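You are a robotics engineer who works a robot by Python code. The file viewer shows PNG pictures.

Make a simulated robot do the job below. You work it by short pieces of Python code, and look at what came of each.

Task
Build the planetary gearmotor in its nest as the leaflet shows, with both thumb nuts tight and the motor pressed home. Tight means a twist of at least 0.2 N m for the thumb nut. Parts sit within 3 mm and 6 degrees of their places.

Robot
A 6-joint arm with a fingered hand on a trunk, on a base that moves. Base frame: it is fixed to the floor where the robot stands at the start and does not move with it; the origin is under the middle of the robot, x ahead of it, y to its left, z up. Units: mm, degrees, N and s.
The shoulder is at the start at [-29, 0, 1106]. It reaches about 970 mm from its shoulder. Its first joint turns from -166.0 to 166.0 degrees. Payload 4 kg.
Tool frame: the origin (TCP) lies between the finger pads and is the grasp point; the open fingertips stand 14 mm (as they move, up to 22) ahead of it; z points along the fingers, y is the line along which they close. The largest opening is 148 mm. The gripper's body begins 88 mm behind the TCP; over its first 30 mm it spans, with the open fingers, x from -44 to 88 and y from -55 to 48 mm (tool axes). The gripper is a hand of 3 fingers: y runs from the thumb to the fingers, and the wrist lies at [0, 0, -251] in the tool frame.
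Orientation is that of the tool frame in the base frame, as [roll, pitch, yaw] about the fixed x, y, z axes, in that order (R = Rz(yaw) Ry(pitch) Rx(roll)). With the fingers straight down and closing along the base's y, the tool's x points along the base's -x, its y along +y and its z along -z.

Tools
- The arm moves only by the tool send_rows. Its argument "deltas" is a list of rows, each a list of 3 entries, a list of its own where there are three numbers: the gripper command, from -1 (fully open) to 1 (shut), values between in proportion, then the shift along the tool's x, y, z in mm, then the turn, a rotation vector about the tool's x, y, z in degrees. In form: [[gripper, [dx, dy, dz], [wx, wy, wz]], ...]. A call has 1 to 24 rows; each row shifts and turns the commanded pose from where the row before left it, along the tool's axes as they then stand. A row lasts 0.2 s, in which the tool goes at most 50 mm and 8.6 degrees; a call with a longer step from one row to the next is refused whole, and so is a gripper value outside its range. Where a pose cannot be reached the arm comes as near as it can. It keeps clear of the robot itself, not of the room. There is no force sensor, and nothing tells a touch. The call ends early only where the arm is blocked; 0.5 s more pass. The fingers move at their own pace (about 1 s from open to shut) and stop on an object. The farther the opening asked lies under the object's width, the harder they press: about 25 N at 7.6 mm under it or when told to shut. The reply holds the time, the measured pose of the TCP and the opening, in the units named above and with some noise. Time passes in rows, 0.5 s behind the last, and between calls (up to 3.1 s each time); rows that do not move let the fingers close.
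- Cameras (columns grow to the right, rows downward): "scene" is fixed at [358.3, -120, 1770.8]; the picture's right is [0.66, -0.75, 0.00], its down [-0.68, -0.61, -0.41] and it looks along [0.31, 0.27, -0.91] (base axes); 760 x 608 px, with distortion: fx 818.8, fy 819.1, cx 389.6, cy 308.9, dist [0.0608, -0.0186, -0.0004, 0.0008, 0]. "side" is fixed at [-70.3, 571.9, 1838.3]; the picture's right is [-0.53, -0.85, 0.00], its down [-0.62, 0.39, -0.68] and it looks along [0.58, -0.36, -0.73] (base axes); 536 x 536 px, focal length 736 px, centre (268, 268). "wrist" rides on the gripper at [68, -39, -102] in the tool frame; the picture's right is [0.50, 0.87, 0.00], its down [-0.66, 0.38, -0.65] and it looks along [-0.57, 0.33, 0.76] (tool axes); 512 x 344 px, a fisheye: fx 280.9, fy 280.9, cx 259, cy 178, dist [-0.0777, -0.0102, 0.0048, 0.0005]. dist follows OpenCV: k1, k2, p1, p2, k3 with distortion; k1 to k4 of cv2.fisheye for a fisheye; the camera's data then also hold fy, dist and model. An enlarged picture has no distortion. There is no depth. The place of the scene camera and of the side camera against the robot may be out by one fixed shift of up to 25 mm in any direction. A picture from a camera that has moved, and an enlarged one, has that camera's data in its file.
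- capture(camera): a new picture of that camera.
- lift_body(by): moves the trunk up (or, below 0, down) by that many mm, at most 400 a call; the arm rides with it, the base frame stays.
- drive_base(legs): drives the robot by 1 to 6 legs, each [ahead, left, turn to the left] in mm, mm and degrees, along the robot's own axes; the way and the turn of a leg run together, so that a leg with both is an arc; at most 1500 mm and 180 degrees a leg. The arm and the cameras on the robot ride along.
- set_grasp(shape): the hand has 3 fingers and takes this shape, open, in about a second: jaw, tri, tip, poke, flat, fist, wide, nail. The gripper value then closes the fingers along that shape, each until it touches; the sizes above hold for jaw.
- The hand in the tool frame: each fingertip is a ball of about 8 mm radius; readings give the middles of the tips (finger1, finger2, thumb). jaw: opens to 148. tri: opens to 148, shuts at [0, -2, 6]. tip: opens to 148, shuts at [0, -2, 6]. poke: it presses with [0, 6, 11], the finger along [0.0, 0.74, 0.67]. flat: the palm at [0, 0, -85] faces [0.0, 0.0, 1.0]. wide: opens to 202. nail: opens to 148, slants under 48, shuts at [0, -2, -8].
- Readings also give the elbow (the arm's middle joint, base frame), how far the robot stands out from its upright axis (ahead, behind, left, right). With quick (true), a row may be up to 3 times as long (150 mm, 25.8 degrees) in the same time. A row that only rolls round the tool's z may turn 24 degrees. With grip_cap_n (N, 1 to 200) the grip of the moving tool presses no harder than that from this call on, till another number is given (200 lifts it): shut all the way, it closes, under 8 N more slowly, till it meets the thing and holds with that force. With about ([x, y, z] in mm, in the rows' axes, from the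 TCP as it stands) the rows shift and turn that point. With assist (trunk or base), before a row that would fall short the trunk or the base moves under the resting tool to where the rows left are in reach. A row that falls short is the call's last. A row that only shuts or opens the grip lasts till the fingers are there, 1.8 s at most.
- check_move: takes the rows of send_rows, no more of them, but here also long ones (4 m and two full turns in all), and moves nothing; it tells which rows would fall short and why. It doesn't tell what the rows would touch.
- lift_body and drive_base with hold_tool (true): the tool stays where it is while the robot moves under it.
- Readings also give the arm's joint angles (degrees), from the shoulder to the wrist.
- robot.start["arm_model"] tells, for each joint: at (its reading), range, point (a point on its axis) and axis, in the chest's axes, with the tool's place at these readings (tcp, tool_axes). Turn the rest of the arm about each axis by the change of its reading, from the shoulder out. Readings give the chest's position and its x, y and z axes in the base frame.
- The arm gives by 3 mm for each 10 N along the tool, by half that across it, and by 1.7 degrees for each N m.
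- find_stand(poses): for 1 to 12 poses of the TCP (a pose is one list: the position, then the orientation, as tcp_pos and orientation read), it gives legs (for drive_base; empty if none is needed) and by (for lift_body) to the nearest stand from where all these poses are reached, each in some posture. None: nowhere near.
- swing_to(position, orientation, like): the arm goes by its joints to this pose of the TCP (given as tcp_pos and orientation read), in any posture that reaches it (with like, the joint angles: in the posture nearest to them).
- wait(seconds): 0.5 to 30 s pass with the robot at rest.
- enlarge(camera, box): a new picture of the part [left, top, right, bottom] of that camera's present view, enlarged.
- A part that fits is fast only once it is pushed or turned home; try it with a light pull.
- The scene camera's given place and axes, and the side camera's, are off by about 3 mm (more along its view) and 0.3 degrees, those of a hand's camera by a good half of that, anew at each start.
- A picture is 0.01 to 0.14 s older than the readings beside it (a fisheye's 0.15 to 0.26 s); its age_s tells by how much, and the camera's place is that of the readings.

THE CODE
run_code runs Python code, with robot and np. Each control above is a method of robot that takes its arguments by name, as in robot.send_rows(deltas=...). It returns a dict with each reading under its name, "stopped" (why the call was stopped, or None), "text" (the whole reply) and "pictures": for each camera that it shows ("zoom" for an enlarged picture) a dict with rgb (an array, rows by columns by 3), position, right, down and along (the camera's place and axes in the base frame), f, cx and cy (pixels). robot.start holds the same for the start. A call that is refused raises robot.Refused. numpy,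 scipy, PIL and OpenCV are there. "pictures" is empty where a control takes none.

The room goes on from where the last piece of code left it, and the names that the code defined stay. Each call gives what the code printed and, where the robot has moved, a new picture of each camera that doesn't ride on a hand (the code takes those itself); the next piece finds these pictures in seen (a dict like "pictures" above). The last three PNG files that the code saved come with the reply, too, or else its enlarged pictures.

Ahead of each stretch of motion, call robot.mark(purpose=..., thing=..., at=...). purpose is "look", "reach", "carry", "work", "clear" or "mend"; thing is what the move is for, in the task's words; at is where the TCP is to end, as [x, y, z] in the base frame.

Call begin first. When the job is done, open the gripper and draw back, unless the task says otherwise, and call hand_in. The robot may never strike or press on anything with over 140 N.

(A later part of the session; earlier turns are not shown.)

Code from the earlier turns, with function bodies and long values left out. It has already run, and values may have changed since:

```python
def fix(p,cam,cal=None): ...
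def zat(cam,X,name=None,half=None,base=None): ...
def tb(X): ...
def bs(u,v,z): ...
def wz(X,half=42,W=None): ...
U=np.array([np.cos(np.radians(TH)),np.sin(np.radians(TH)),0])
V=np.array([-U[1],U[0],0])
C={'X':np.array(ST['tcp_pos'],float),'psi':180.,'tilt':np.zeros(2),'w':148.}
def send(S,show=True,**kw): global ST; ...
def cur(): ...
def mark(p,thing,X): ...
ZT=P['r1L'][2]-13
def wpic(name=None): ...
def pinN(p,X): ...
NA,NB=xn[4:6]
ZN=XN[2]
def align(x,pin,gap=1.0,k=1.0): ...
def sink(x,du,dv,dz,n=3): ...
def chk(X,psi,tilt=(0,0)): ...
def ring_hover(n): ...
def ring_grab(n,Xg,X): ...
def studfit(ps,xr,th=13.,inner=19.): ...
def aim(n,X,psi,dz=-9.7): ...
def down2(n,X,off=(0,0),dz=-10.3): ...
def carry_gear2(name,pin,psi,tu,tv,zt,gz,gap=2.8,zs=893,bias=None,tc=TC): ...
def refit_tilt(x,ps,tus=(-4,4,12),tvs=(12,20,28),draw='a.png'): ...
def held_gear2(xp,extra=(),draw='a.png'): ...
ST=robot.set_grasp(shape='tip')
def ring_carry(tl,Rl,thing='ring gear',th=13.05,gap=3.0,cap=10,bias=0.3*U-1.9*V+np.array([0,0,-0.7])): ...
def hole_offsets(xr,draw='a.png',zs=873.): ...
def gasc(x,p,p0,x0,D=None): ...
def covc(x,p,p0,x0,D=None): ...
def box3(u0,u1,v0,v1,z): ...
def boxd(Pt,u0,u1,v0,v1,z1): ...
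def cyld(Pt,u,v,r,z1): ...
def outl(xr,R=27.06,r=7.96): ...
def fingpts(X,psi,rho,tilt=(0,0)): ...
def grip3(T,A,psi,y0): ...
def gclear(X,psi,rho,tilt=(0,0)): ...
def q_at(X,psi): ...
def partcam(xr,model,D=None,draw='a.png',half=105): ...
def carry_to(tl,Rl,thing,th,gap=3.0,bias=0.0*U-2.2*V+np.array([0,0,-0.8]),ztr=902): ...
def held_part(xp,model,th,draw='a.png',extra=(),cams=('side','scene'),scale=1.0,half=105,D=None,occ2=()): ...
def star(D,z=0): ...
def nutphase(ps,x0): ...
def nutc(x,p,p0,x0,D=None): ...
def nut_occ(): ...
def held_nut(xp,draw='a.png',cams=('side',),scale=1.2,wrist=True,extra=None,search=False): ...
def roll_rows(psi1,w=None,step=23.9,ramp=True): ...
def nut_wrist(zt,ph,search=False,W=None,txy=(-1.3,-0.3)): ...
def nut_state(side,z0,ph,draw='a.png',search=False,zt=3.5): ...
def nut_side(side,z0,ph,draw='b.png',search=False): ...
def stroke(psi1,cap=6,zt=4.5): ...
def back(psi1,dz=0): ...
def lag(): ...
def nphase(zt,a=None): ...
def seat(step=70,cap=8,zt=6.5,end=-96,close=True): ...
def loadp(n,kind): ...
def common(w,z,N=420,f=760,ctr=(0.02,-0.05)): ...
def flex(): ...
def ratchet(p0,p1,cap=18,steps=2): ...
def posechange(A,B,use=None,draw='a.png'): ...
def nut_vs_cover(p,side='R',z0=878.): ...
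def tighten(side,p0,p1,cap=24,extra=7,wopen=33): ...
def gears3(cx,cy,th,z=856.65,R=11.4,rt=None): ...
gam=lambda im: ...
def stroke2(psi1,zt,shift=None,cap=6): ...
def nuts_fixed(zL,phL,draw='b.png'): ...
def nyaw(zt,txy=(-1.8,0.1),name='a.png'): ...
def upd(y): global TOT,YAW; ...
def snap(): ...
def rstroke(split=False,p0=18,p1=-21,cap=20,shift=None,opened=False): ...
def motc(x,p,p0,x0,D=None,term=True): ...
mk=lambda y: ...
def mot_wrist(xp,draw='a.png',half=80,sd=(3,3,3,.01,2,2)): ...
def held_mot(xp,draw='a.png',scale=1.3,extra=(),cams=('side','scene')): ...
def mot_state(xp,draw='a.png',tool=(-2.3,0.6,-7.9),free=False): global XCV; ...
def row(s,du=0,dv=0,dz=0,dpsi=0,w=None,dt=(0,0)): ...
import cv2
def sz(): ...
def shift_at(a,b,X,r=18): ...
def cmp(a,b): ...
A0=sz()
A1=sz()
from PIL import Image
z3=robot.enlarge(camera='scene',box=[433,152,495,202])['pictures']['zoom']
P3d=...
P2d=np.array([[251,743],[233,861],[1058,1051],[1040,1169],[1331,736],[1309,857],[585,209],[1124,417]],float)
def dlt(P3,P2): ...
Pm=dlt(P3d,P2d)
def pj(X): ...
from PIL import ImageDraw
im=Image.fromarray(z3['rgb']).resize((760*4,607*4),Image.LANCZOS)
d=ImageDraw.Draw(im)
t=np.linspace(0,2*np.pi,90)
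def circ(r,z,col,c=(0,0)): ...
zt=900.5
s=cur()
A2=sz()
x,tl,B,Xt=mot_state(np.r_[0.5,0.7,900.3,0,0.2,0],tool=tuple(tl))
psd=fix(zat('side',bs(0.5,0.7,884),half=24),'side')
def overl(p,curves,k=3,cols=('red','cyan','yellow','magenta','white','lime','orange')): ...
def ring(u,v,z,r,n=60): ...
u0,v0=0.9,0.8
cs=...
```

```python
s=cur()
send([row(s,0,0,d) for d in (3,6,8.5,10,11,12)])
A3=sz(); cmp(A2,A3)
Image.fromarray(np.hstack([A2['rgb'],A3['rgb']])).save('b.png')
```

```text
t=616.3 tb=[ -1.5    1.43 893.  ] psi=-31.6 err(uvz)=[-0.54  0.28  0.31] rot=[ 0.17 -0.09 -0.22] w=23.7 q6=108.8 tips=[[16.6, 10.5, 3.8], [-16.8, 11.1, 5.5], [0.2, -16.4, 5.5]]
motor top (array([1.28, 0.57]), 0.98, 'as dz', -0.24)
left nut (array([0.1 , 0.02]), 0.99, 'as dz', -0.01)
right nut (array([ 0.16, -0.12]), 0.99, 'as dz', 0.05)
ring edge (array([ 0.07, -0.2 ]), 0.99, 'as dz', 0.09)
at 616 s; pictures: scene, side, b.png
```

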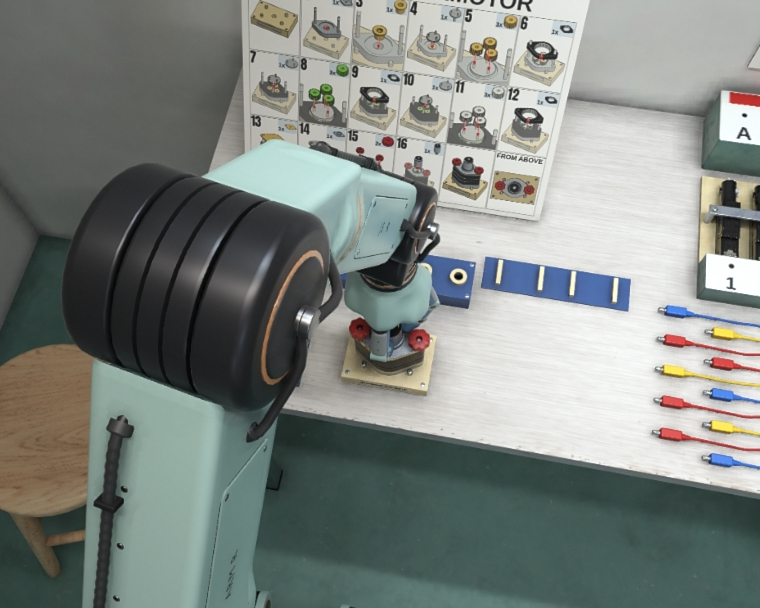

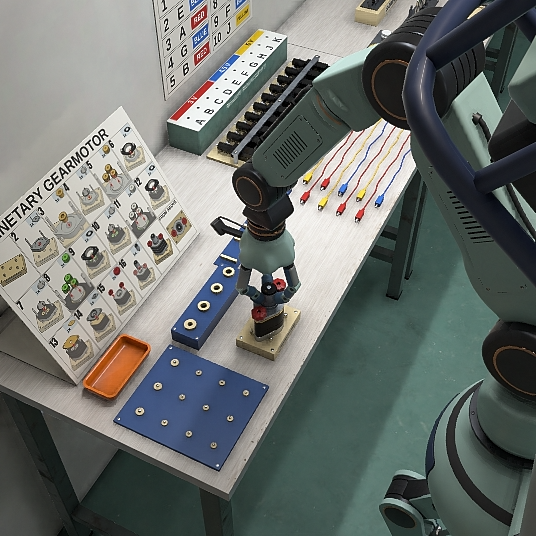

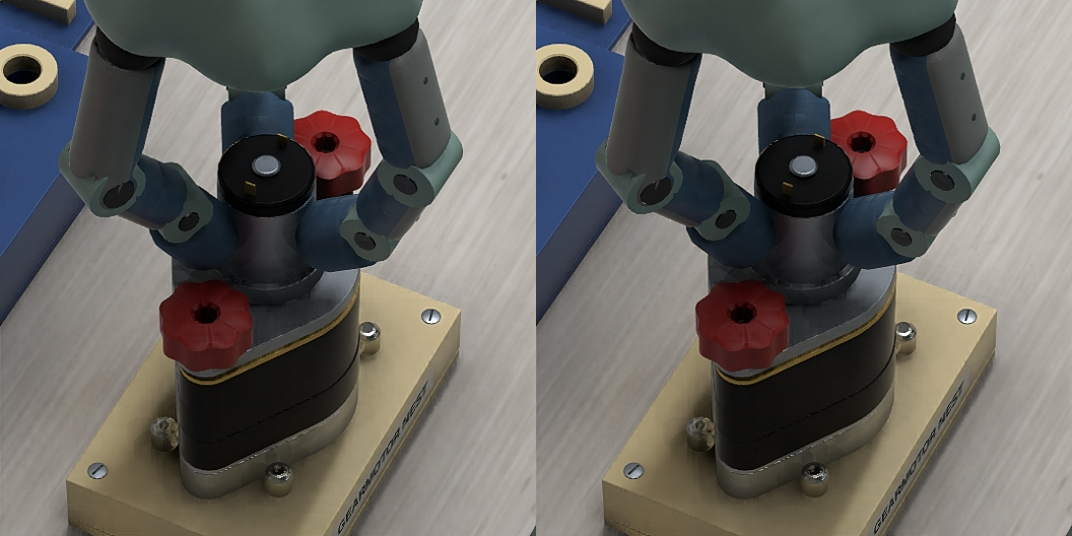

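```python
s=cur()
send([row(s,0,0,d) for d in (1.1,2.2,3.2)])
A4=sz(); cmp(A3,A4)
Image.fromarray(np.hstack([A3['rgb'],A4['rgb']])).save('b.png')
```

```text
t=617.1 tb=[ -1.81   1.5  895.1 ] psi=-31.6 err(uvz)=[-0.85  0.35 -0.79] rot=[ 0.17 -0.09 -0.22] w=23.7 q6=108.8 tips=[[16.6, 10.5, 3.8], [-16.8, 11.1, 5.5], [0.2, -16.4, 5.5]]
motor top (array([-0.31, -7.51]), 0.97, 'as dz', 3.18)
left nut (array([0.01, 0.28]), 0.98, 'as dz', -0.12)
right nut (array([0.29, 0.1 ]), 0.94, 'as dz', -0.04)
ring edge (array([ 0.01, -0.06]), 1.0, 'as dz', 0.03)
at 617 s; pictures: scene, side, b.png
```

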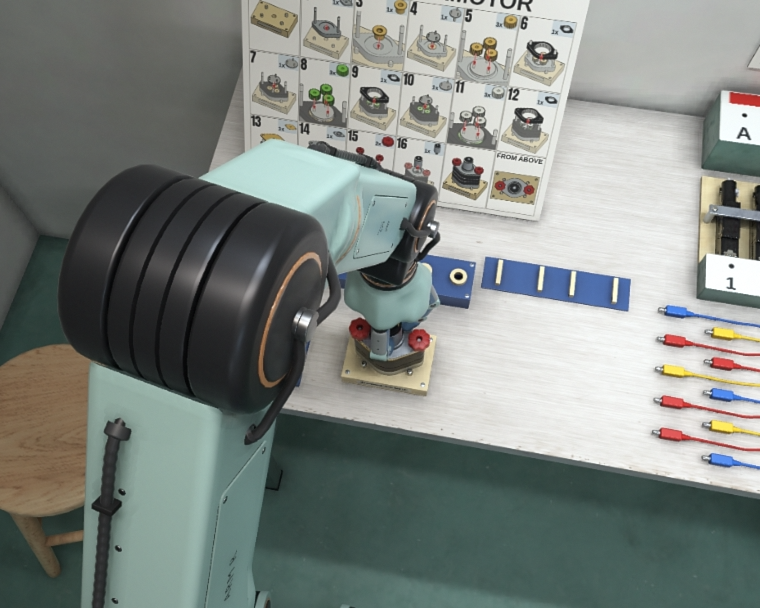

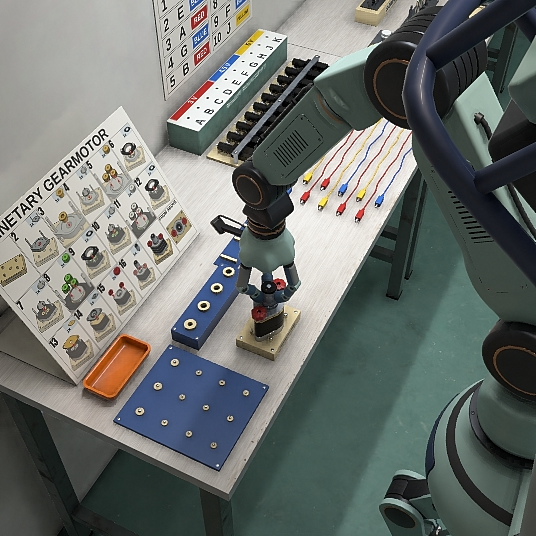

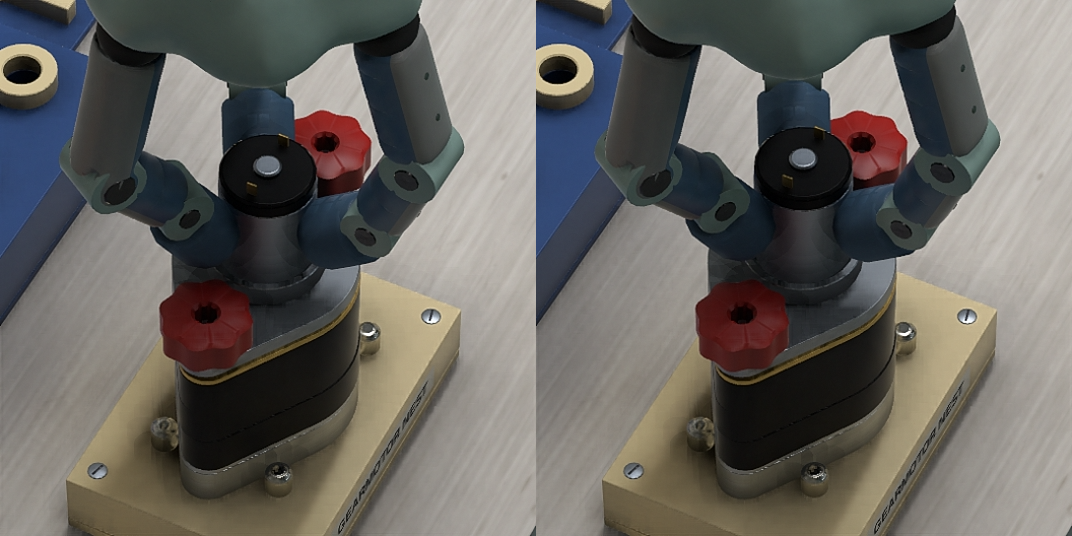

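```python
mark('work','motor',C['X']+[0,0,-3])
REC=[]
def rec(show=True):
    a=sz(); m=shift_at(A0,a,bs(0.5,0.7,902),26); n=shift_at(A0,a,bs(-36,1.2,878),34); e=np.array(ST['tcp_pos'])-C['X']
    REC.append((C['X'][2],e[2],m[0],n[0],a)); 
    if show: print(f"cmd {C['X'][2]:.2f} err {e[2]:.2f} (u {e@U:.2f} v {e@V:.2f}) motor px {m[0]} dz {m[3]}  nut dz {n[3]} w {ST['width']}")
rec()
for d in (1.0,0.8,0.8,0.8,1.0):
    send([row(cur(),0,0,-d)],show=False); rec()
```

```text
cmd 895.89 err -0.79 (u -0.85 v 0.35) motor px [ 1.68 -8.16] dz 3.45  nut dz -0.04 w 23.7
cmd 894.89 err -1.89 (u -0.47 v 0.00) motor px [ 1.43 -5.07] dz 2.14  nut dz -0.03 w 23.7
cmd 894.09 err -1.29 (u -0.47 v 0.00) motor px [ 1.2  -4.73] dz 2.0  nut dz -0.02 w 23.7
cmd 893.29 err -0.59 (u -0.51 v 0.14) motor px [ 1.03 -4.4 ] dz 1.86  nut dz -0.02 w 23.7
cmd 892.49 err -0.69 (u -0.66 v -0.12) motor px [-0.24  1.19] dz -0.5  nut dz 0.06 w 23.7
cmd 891.49 err -0.09 (u -0.66 v -0.12) motor px [-0.27  1.64] dz -0.69  nut dz 0.0 w 23.7
at 619 s; pictures: scene, side, 2488_zoom.png, 2490_zoom.png, 2492_zoom.png
```

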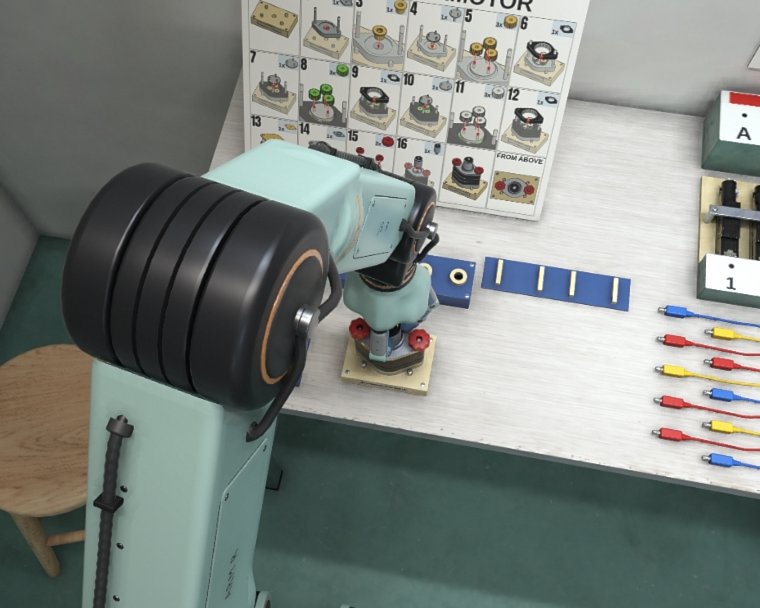

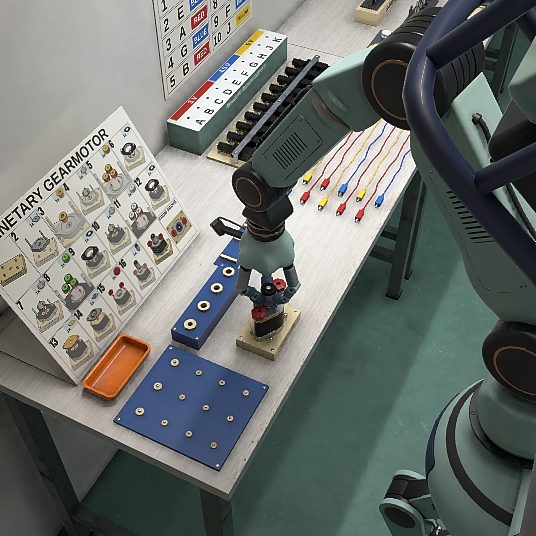

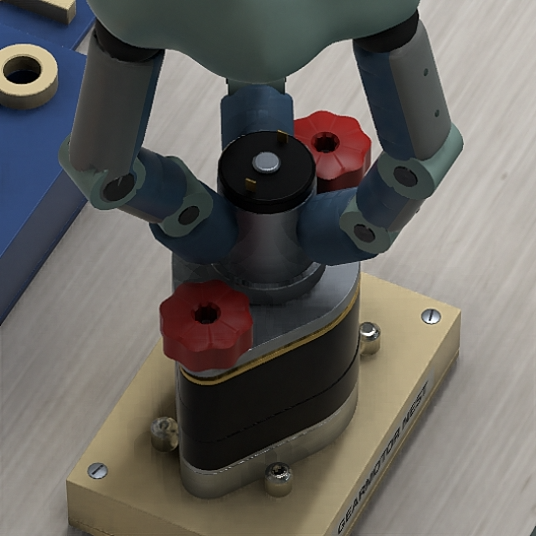

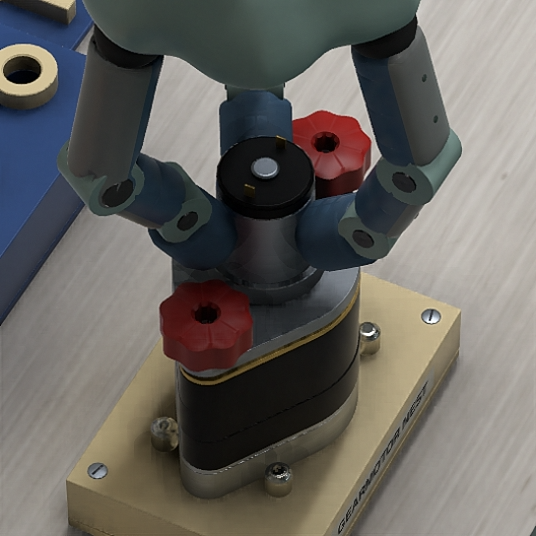

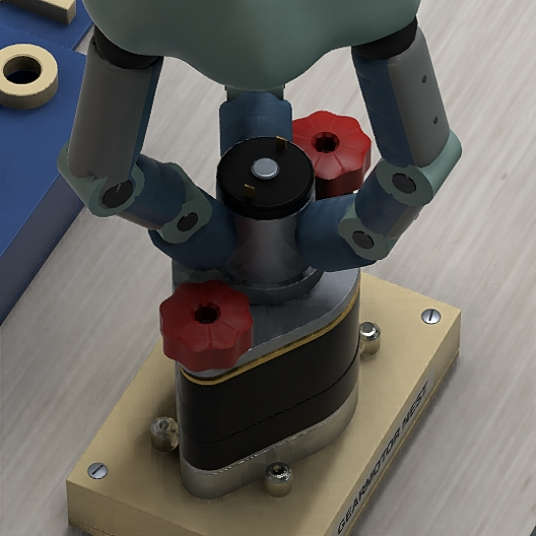

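```python
x,tl,B,Xt=mot_state(np.r_[0.5,0.7,900.3,0,0.2,0],tool=(-2.3,0.8,-9.))
# hand (palm) and finger motion in the logged side pictures
def sh2(a,b,u,v,r):
    ga=cv2.cvtColor(a['rgb'],cv2.COLOR_RGB2GRAY).astype(np.float32); gb=cv2.cvtColor(b['rgb'],cv2.COLOR_RGB2GRAY).astype(np.float32)
    T=ga[v-r:v+r+1,u-r:u+r+1]; m=16; S=gb[v-r-m:v+r+m+1,u-r-m:u+r+m+1]
    R=cv2.matchTemplate(S,T,cv2.TM_CCOEFF_NORMED); j,i=np.unravel_index(R.argmax(),R.shape)
    sp=lambda l,c,r_: 0.5*(l-r_)/(l-2*c+r_)
    return np.round([i+sp(*R[j,i-1:i+2])-m,j+sp(*R[j-1:j+2,i])-m],2)
for nm,a in [('A0 22N',A0),('A1 pull',A1),('A2 33N',A2),('A3',A3),('A4 pull',A4)]+[(f'{r[0]:.2f}',r[4]) for r in REC]:
    print(nm,'hub',sh2(A0,a,264,166,14),'palm',sh2(A0,a,258,76,22),'L knuckle',sh2(A0,a,118,195,20),'R knuckle',sh2(A0,a,405,182,20),'L tip',sh2(A0,a,187,221,14),'R tip',sh2(A0,a,364,240,14))
```

```text
true TCP [  0.07   1.66 889.47] minus command [ 1.03  0.51 -2.01] rot [ 0.17 -0.23 -0.33]
in tool [ -1.67   1.16 -10.44] [(131, 0.65)] | stack shift [0.13 0.13 0.2 ] [(125, 0.74), (397, 0.9)] | motor [  0.06   0.59 900.78   0.     0.02  -0.69] [(112, 0.6), (125, 0.72)]
boss [0.54 0.69] bottom-boss [-0.03 -0.09 -0.07] pinion-boss [  0.16  -0.09 -16.07]
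A0 22N hub [-0.01  0.  ] palm [ 0.01 -0.01] L knuckle [-0.    0.03] R knuckle [ 0.01 -0.01] L tip [ 0. -0.] R tip [ 0. -0.]
A1 pull hub [-1.41 -6.8 ] palm [ -2.05 -10.35] L knuckle [-0.94 -9.98] R knuckle [ -0.12 -10.31] L tip [-1.15 -9.16] R tip [ -0.92 -10.08]
A2 33N hub [ 0.64 -1.23] palm [1.84 1.84] L knuckle [0.12 1.83] R knuckle [0.89 1.9 ] L tip [0.97 0.67] R tip [1.31 1.84]
A3 hub [ 2.   -0.72] palm [ 0.89 -2.15] L knuckle [ 1.62 -1.86] R knuckle [ 2.01 -2.24] L tip [ 2.05 -2.05] R tip [ 1.97 -2.17]
A4 pull hub [ 1.63 -8.2 ] palm [ -0.   -10.09] L knuckle [ 0.74 -9.27] R knuckle [ 1.86 -9.95] L tip [ 1.9  -9.87] R tip [ 1.49 -9.97]
895.89 hub [ 1.64 -8.2 ] palm [  0.03 -10.1 ] L knuckle [ 0.74 -9.27] R knuckle [ 1.86 -9.96] L tip [ 1.89 -9.87] R tip [ 1.49 -9.97]
894.89 hub [ 1.4  -5.06] palm [-0.3  -6.93] L knuckle [ 0.69 -6.16] R knuckle [ 1.28 -7.05] L tip [ 1.8  -6.79] R tip [ 1.14 -6.85]
894.09 hub [ 1.24 -4.74] palm [ 0.02 -6.39] L knuckle [ 0.72 -5.9 ] R knuckle [ 1.03 -6.64] L tip [ 1.29 -6.02] R tip [ 1.28 -6.38]
893.29 hub [ 0.94 -4.44] palm [-0.42 -6.  ] L knuckle [ 0.03 -5.31] R knuckle [ 1.1  -6.17] L tip [ 1.14 -5.9 ] R tip [ 0.91 -5.99]
892.49 hub [-0.21  1.15] palm [-1.22 -0.22] L knuckle [-0.77  0.32] R knuckle [-0.11 -0.28] L tip [-0.17 -0.23] R tip [-0.04 -0.29]
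891.49 hub [-0.35  1.6 ] palm [-1.2   0.75] L knuckle [-0.81  1.25] R knuckle [-0.17  0.76] L tip [-0.22  0.67] R tip [-0.1   0.72]
at 619 s; pictures: a.png
```

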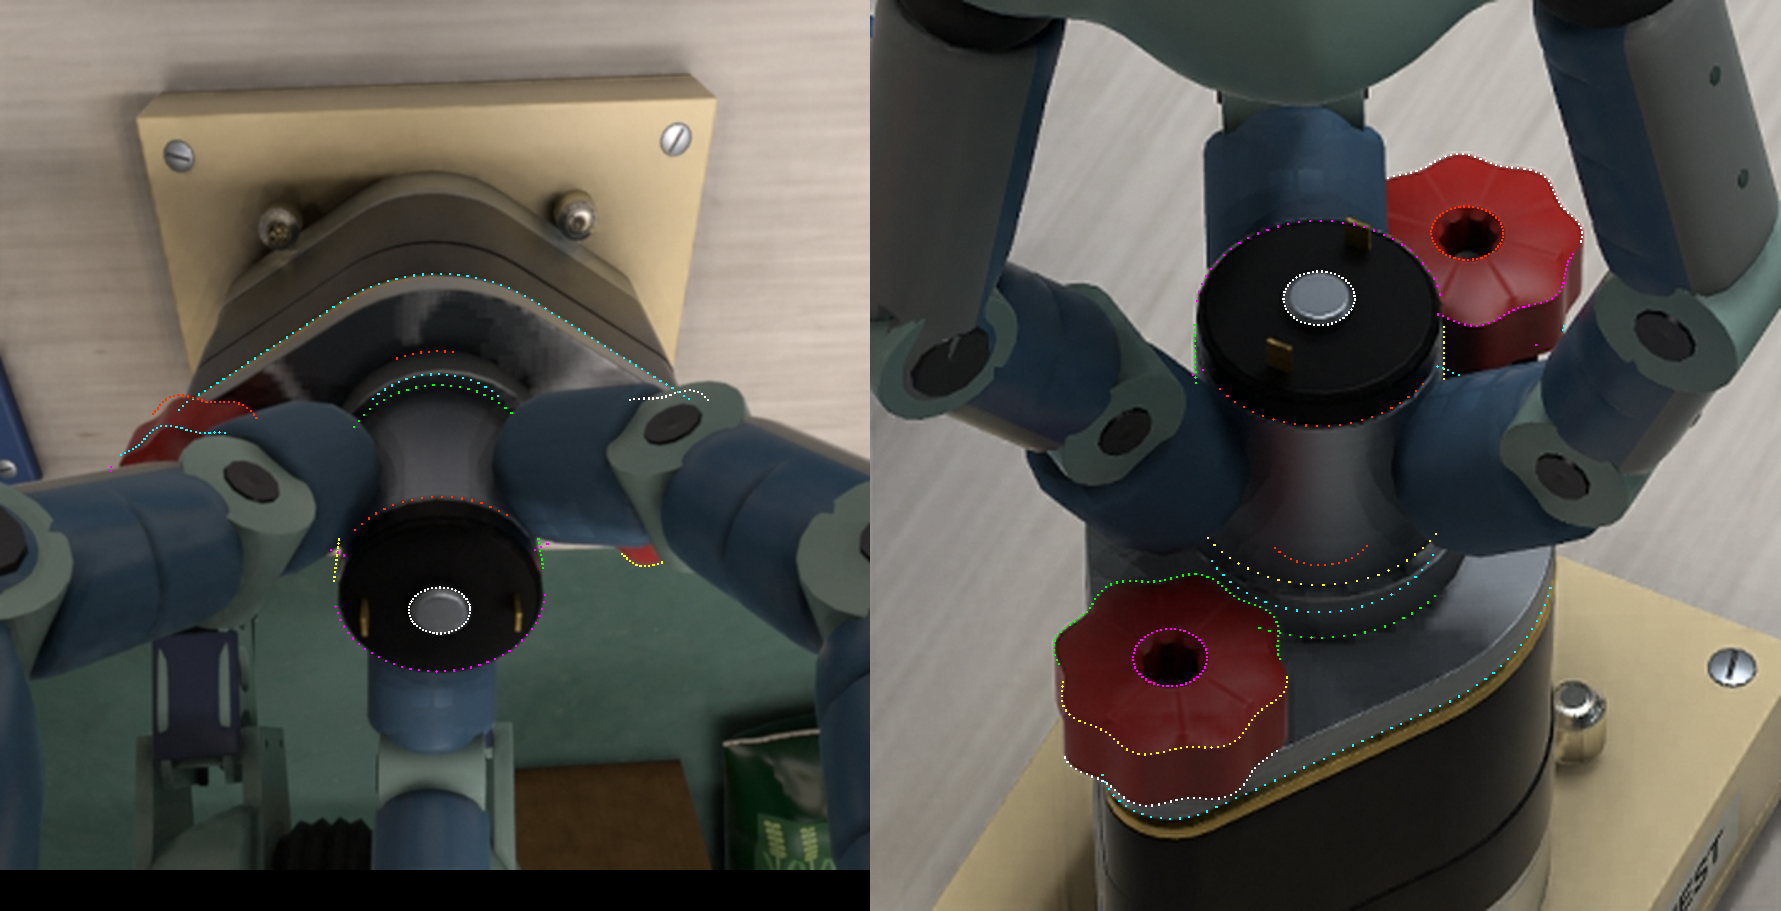

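```python
s=cur()
send([row(s,0,0,d) for d in (-2.5,-5,-7.5,-7.5,-7.5,-4.5,-1.5,1.2)],show=False); rec()
s=cur()
send([s,s],show=False,grip_cap_n=2.5); rec()
send([row(s,0,0,d) for d in (1,2,3,4,5)],show=True); rec()
for nm,a in [(f'{r[0]:.2f}',r[4]) for r in REC[-4:]]:
    print(nm,'hub',sh2(A0,a,264,166,14),'palm',sh2(A0,a,258,76,22),'L knuckle',sh2(A0,a,118,195,20),'R knuckle',sh2(A0,a,405,182,20),'L tip',sh2(A0,a,187,221,14),'R tip',sh2(A0,a,364,240,14))
Image.fromarray(np.hstack([r[4]['rgb'] for r in REC[-3:]])).save('b.png')
```

```text
cmd 892.69 err -1.19 (u -0.57 v -0.17) motor px [0.25 1.32] dz -0.56  nut dz 0.0 w 23.7
cmd 892.69 err -0.39 (u -0.44 v -0.14) motor px [-1.46  1.36] dz -0.57  nut dz 0.08 w 22.3
t=623.2 tb=[ -2.22   0.24 896.7 ] psi=-31.6 err(uvz)=[-1.26 -0.92 -0.99] rot=[ 0.17 -0.09 -0.22] w=21.7 q6=108.7 tips=[[18.3, 10.0, 5.9], [-18.1, 11.5, 5.7], [0.4, -18.1, 6.1]]
cmd 897.69 err -0.99 (u -1.26 v -0.92) motor px [ 3.   -9.66] dz 4.09  nut dz 0.08 w 21.7
891.49 hub [-0.35  1.6 ] palm [-1.2   0.75] L knuckle [-0.81  1.25] R knuckle [-0.17  0.76] L tip [-0.22  0.67] R tip [-0.1   0.72]
892.69 hub [0.32 1.32] palm [-1.46  0.34] L knuckle [-0.42  0.86] R knuckle [-0.06  0.15] L tip [0.05 0.56] R tip [0.05 0.01]
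892.69 hub [-1.39  1.29] palm [-2.48 -1.88] L knuckle [-0.93 -1.16] R knuckle [ 0.15 -2.06] L tip [-2.37  0.75] R tip [ 0.03 -1.91]
897.69 hub [ 3.   -9.58] palm [  0.63 -15.26] L knuckle [  2.41 -14.06] R knuckle [  4.3  -14.84] L tip [  0.3  -10.82] R tip [  4.83 -13.24]
at 623 s; pictures: scene, side, b.png
```

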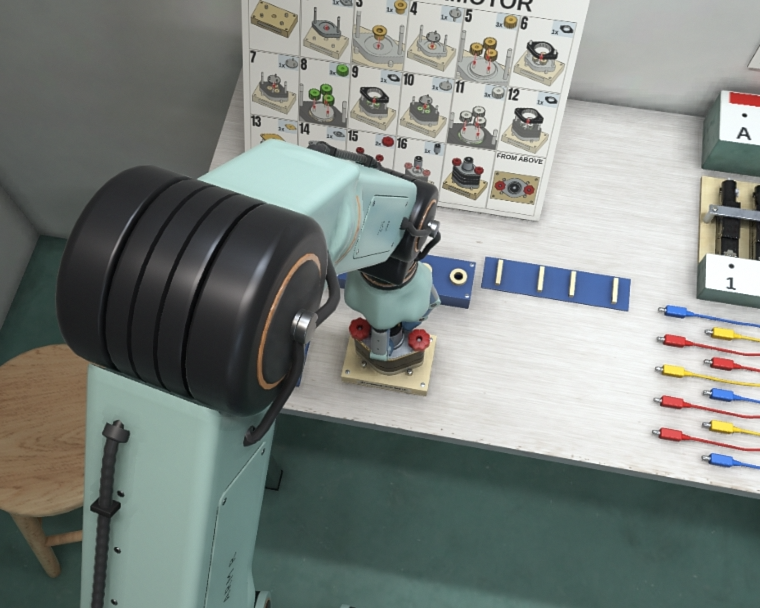

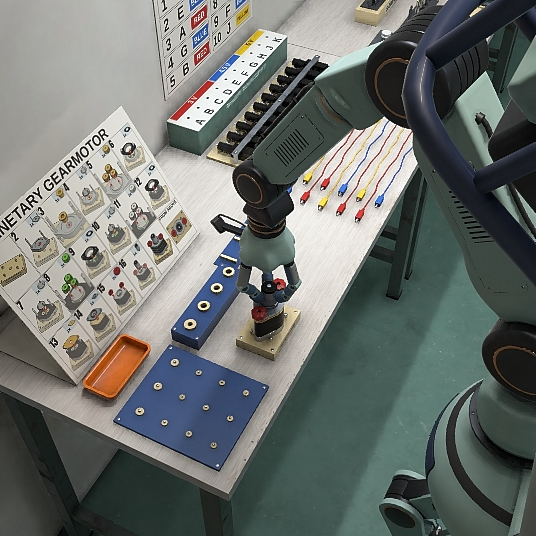

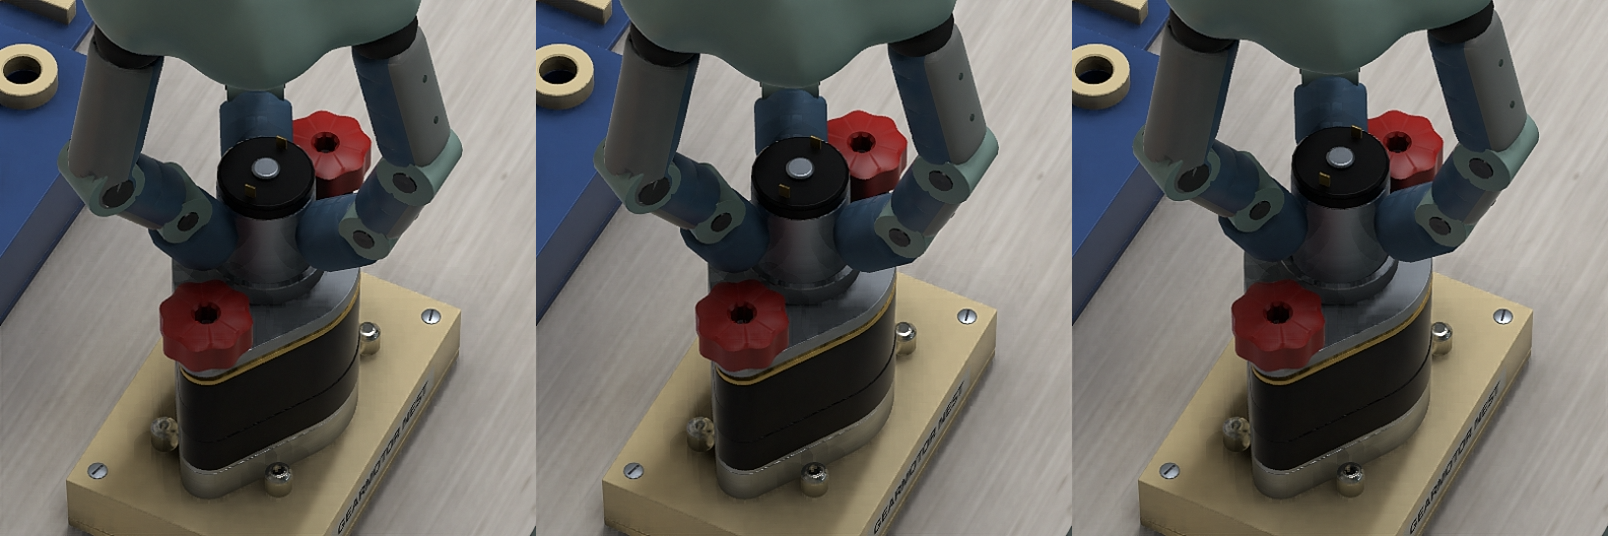

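```python
for n in ('STACK','CD','GD','CAR','XC2','XC3','PIN','GIN','GH','GP','GY','RD','RG','XR1','R3','XG','XV','XM','MO','TC','CEN1','CEN2','BN','BT','BS','XH'):
    v=globals().get(n); s=repr(v)
    print(n,s[:600])
```

```text
STACK [('dia', array([  0.05,   0.4 , 817.12,  -0.16]), 843.2, 0.5), ('dia', array([  0.05,   0.4 , 817.12,  -0.16]), 830.2, 6.0), ('disc', array([652.25, 129.58, 856.5 ]), 22.0, 1)]
CD {'R': 18.4, 'th': 4.0, 'pr': 13.25, 'ph': 9.0, 'tr': 1.35}
GD {'R': np.float64(27.062925836415147), 't': np.float64(1.535924860489685), 'hr': np.float64(3.4737618443184766), 'cr': np.float64(6.249053373262164)}
CAR {'c1': array([-72.29, 120.44, 822.21,  90.06]), 'c2': array([-24.16, 120.43, 822.14,   5.03]), 'c3': array([ 23.92, 120.41, 822.14,  40.08])}
XC2 array([  0.6 ,  -0.27, 834.55,  87.3 ])
XC3 array([ -0.85,   0.8 , 847.65,  90.6 ])
PIN array([[ -0.22,  13.79, 856.65],
       [-11.81,  -5.47, 856.65],
       [ 10.79,  -6.  , 856.65]])
GIN {'t': array([-0.4, -0.9, -9.5]), 'ph': np.float64(-207.40953789181796)}
GH 9.1
GP [{'position': array([ 375.81, -119.99, 1778.96]), 'right': array([ 0.66, -0.75, -0.  ]), 'down': array([-0.68, -0.6 , -0.41]), 'along': array([ 0.3 ,  0.27, -0.91]), 'f': 6515.4, 'cx': -655.0, 'cy': 580.4, 'age_s': 0.039, 'rgb': array([[[181, 180, 176],
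        [181, 179, 175],
        [181, 179, 176],
        ...,
        [192, 191, 189],
        [193, 192, 189],
        [193, 192, 189]],

       [[184, 183, 179],
        [183, 182, 178],
        [183, 181, 178],
        ...,
        [190, 189, 186],
        [190, 189, 186],
        [191, 189, 187]],

       [[186, 185, 180],
        [185, 18
GY array([-159.98,  -16.1 ,  796.41,    4.48])
RD {'R': 27.0, 'r': 7.7, 't': 13.05, 'hr': 3.52}
RG {'r1': array([150.2 ,  60.08, 794.45,  -0.02]), 'r2': array([256.09,  71.17, 794.28,   9.17]), 'r3': array([264.95, -23.38, 794.35,  -5.84])}
XR1 array([  0.64,   0.73, 830.25,  -0.41,  -0.45,  -0.36])
R3 array([  0.32,   0.41, 856.99,   0.33,  -0.08,  -0.05])
XG array([151.11, 150.21, 793.91,  -0.  ,  -0.02,  -0.01])
XV array([249.36, 150.25, 796.89,  -0.07,  -0.02,  -0.  ])
XM array([ 70.11, 120.44, 855.08,   0.  ,   0.  ,   0.  ])
MO [('disc', array([791.6 , 131.96, 825.  ]), 14.0, 3), ('disc', array([791.6 , 131.96, 840.  ]), 14.0, 3), ('disc', array([791.6 , 131.96, 857.  ]), 14.0, 3)]
TC <scipy.spatial._ckdtree.cKDTree object at 0x7fca568387b0>
CEN1 array([0.85, 0.58])
CEN2 array([0.66, 0.05])
BN array([-1.9, -1.5, -0.7])
BT array([-2.23,  0.98, -0.7 ])
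BS [array([-89.36,  97.36]), array([-89.24, 143.36]), array([85.22, 97.31])]
XH array([  0.26,   0.39, 817.12,  -1.61])
at 623 s; pictures: none, as the robot has not moved
```

```python
mark('clear','motor',C['X']+[0,0,-1])
s=cur()
send([row(s,0,0.3,-1.0),row(s,0,0.3,-1.0,w=28),row(s,0,0.3,-1.0,w=34)],show=True); rec()
Image.fromarray(np.hstack([r[4]['rgb'] for r in REC[-2:]])).save('b.png')
x,tl,B,Xt=mot_state(np.r_[0.5,0.7,902,0,0.,0],tool=(-2.0,1.0,-7.))
```

```text
t=624.7 tb=[ -1.59   0.32 896.3 ] psi=-31.6 err(uvz)=[-0.63 -1.14 -0.39] rot=[ 0.17 -0.09 -0.22] w=35.0 q6=108.9 tips=[[21.9, 12.5, 5.8], [-21.7, 12.8, 5.5], [-0.4, -26.0, 5.9]]
cmd 896.69 err -0.39 (u -0.63 v -1.14) motor px [-0.12  0.7 ] dz -0.3  nut dz 0.02 w 35.0
true TCP [  0.32   1.79 893.78] minus command [ 1.28  0.33 -2.91] rot [ 0.08 -0.23 -0.26]
in tool [-1.48  0.93 -6.83] [(170, 0.61)] | stack shift [0.12 0.12 0.18] [(105, 0.75), (427, 0.88)] | motor [  0.14   0.6  901.04   0.    -0.47  -0.25] [(153, 0.46), (142, 0.76)]
boss [0.53 0.68] bottom-boss [-0.23 -0.39  0.19] pinion-boss [ -0.16  -0.52 -15.81]
at 625 s; pictures: scene, side, b.png, a.png
```

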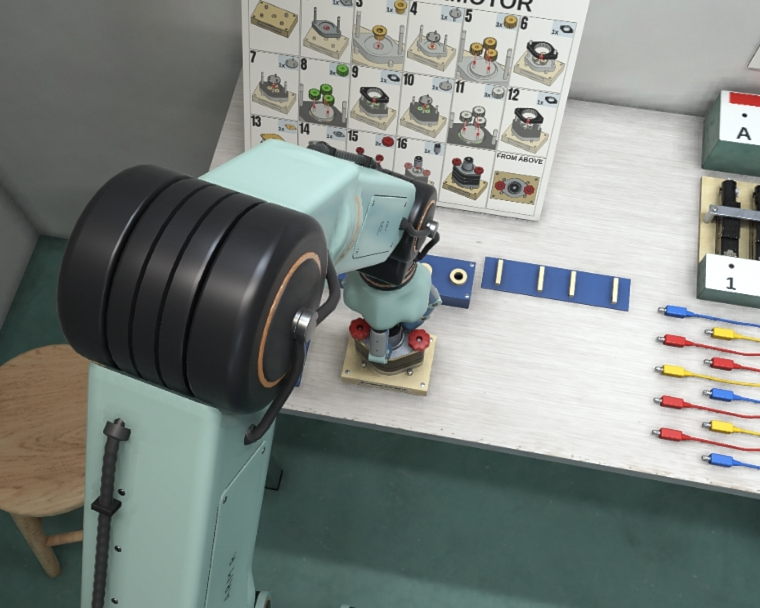

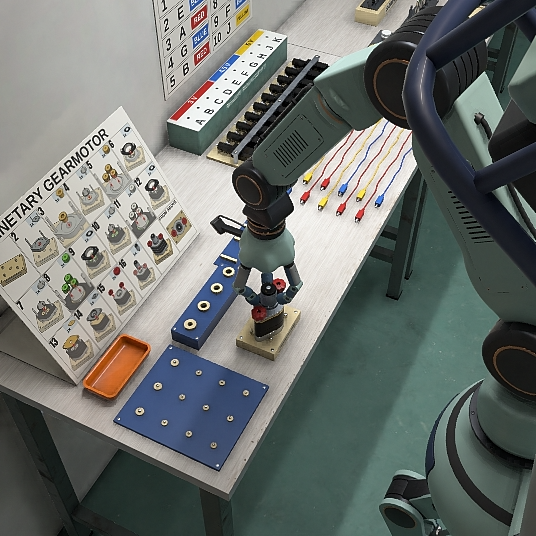

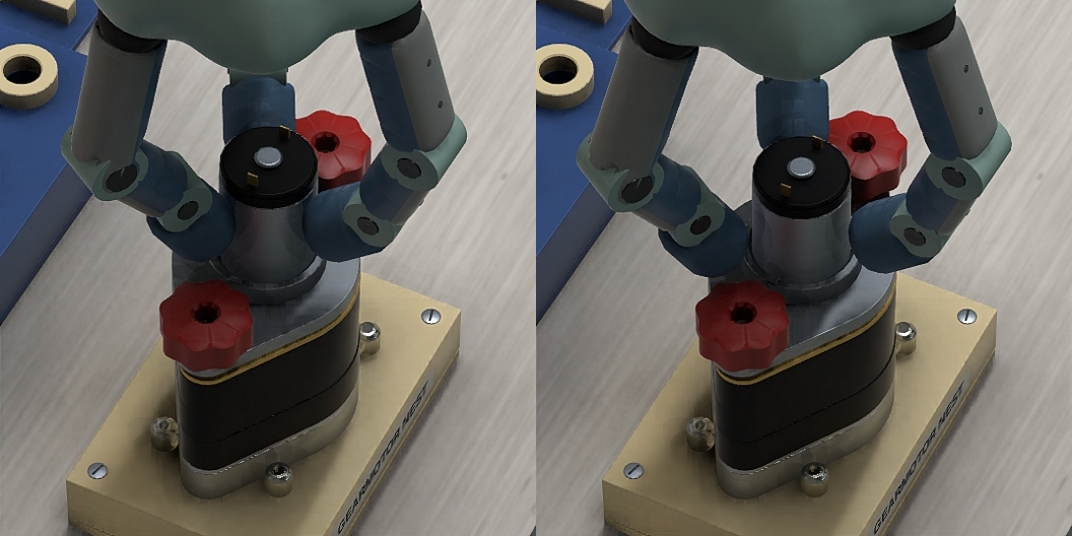

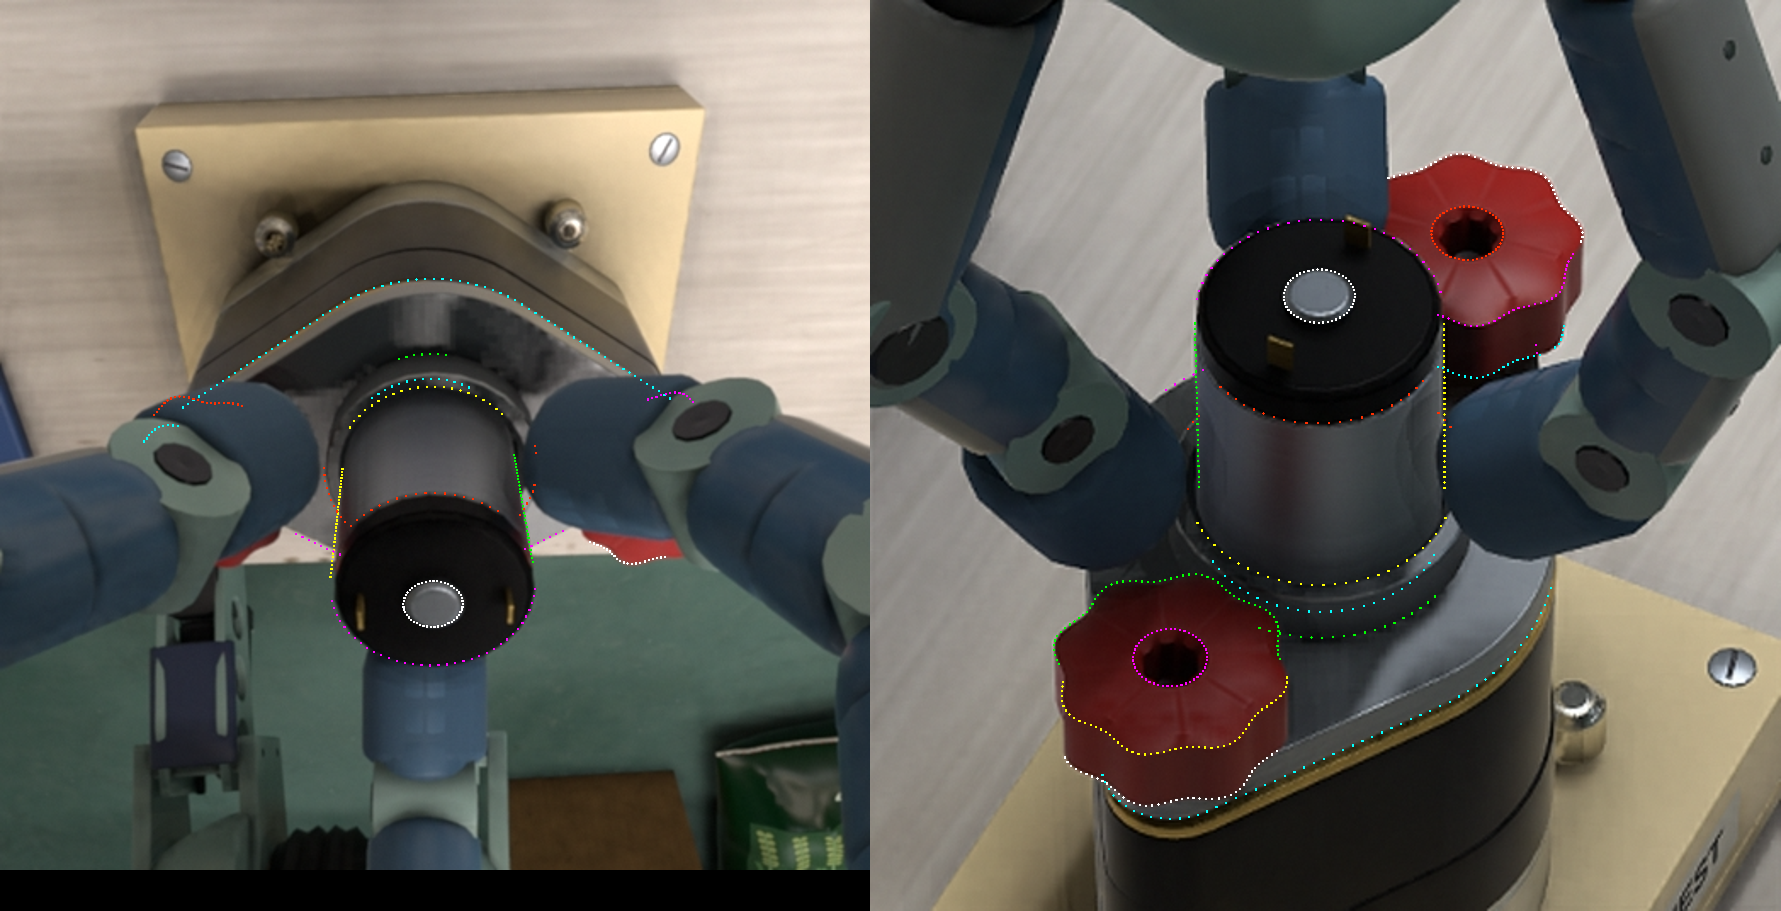

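```python
s=cur(); print(tb(s[:3]))
mark('reach','motor',row(s,0,4.2,25.5)[:3])
send([row(s,0,0,8),row(s,0,0,18),row(s,0,0.5,26),row(s,0,2.5,28,w=18),row(s,0,4.2,27,w=0),row(s,0,4.2,25.5,w=0),row(s,0,4.2,25.5,w=0)],grip_cap_n=200)
A5=sz(); 
psd=fix(zat('side',bs(0.5,0.7,905),half=30),'side'); W=wpic(); pw=wz(bs(0.5,0.7,900),90,W)
Image.fromarray(np.hstack([np.array(Image.fromarray(gam(p['rgb']) if False else (255*(p['rgb']/255.)**0.65).astype(np.uint8)).resize((900,900),Image.LANCZOS)) for p in (pw,psd)])).save('a.png')
```

```text
[ -0.96   1.46 896.69]
t=626.5 tb=[ -1.07   4.45 921.2 ] psi=-31.6 err(uvz)=[-0.11 -1.21 -0.99] rot=[ 0.17 -0.09 -0.22] w=4.1 q6=109.2 tips=[[6.7, 4.1, 6.3], [-9.1, 4.9, 5.9], [0.6, -11.2, 6.3]]
at 626 s; pictures: scene, side, a.png
```

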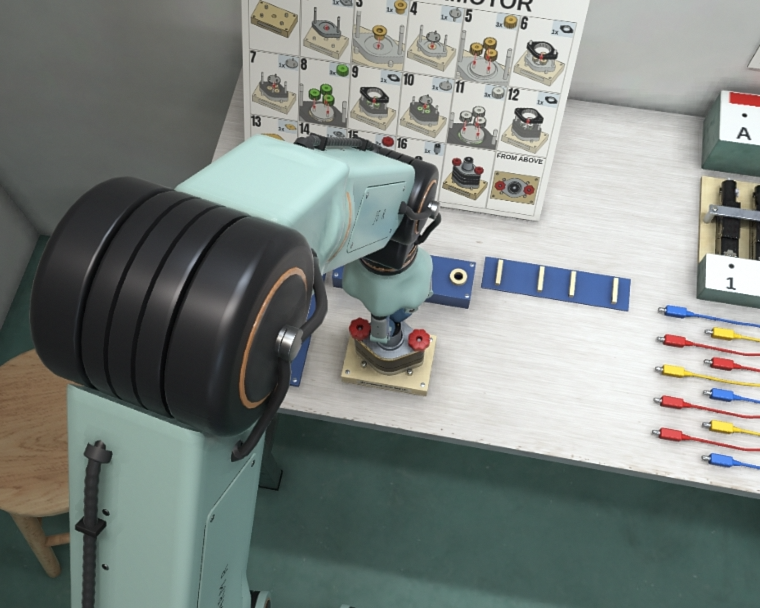

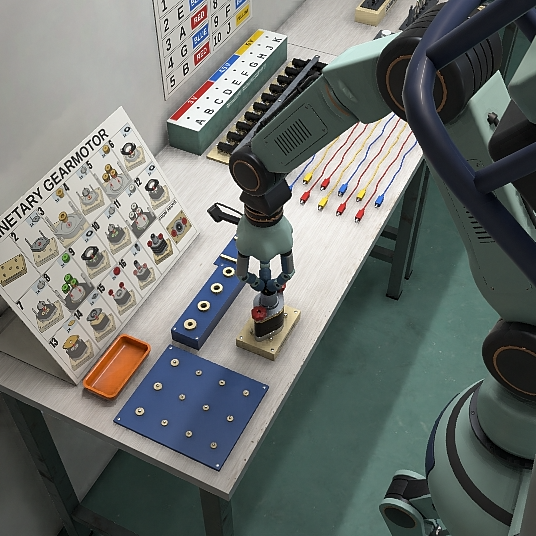

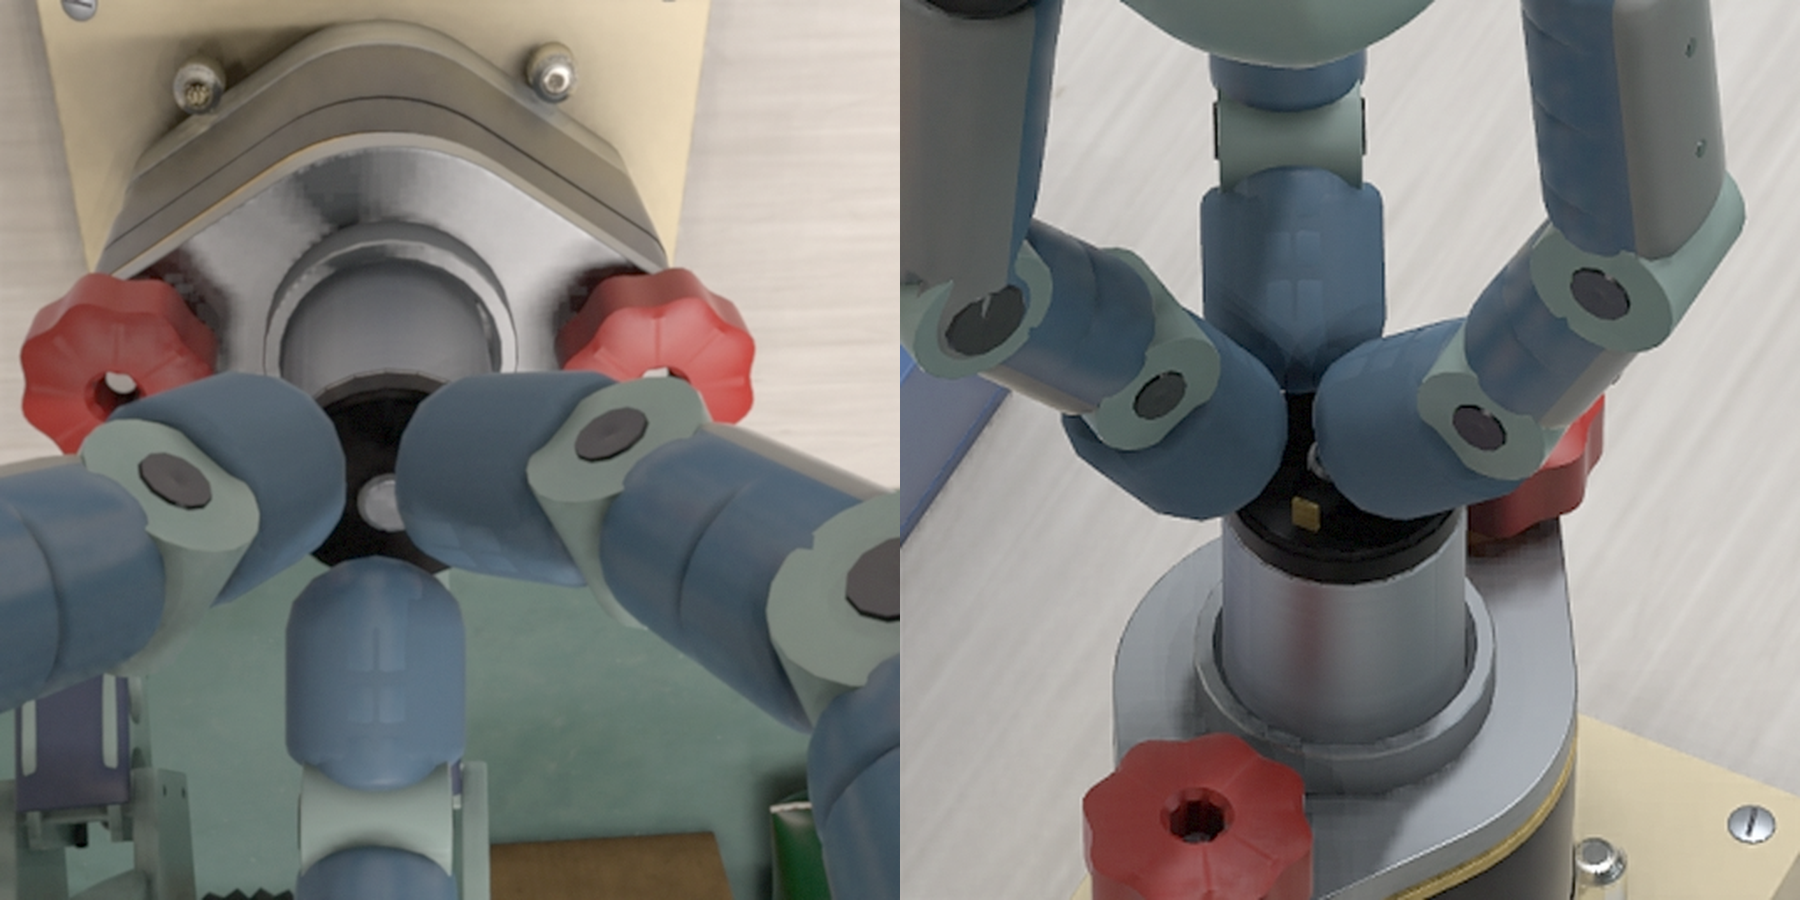

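```python
s=cur(); mark('work','motor',row(s,0,0,-5)[:3])
send([row(s,0,0,-d) for d in (2,4,7,10,13,16,18)])
def view():
    psd=fix(zat('side',bs(0.5,0.7,905),half=30),'side'); W=wpic(); pw=wz(bs(0.5,0.7,900),90,W)
    Image.fromarray(np.hstack([np.array(Image.fromarray((255*(p['rgb']/255.)**0.65).astype(np.uint8)).resize((900,900),Image.LANCZOS)) for p in (pw,psd)])).save('a.png'); return psd,pw
psd0=psd; psd,pw=view()
k=536/900
for n,(u,v,r) in dict(capedge=(445,575,14),term=(405,515,10),nut=(298,818,24),palm=(400,55,16)).items():
    try: print(n,sh2(psd0,psd,int(u*k),int(v*k),r))
    except Exception as e: print(n,'-')
```

```text
t=628.3 tb=[ -1.32   3.66 915.8 ] psi=-31.6 err(uvz)=[-0.36 -1.99 11.61] rot=[ 0.2  -0.23 -0.22] w=0.0 q6=109.1 tips=[[4.5, 1.9, 5.4], [-3.9, 2.5, 4.7], [-0.2, -6.0, 6.3]]
capedge [-0.66 -2.23]
term -
nut [-0.78 -0.37]
palm -
at 628 s; pictures: scene, side, a.png
```

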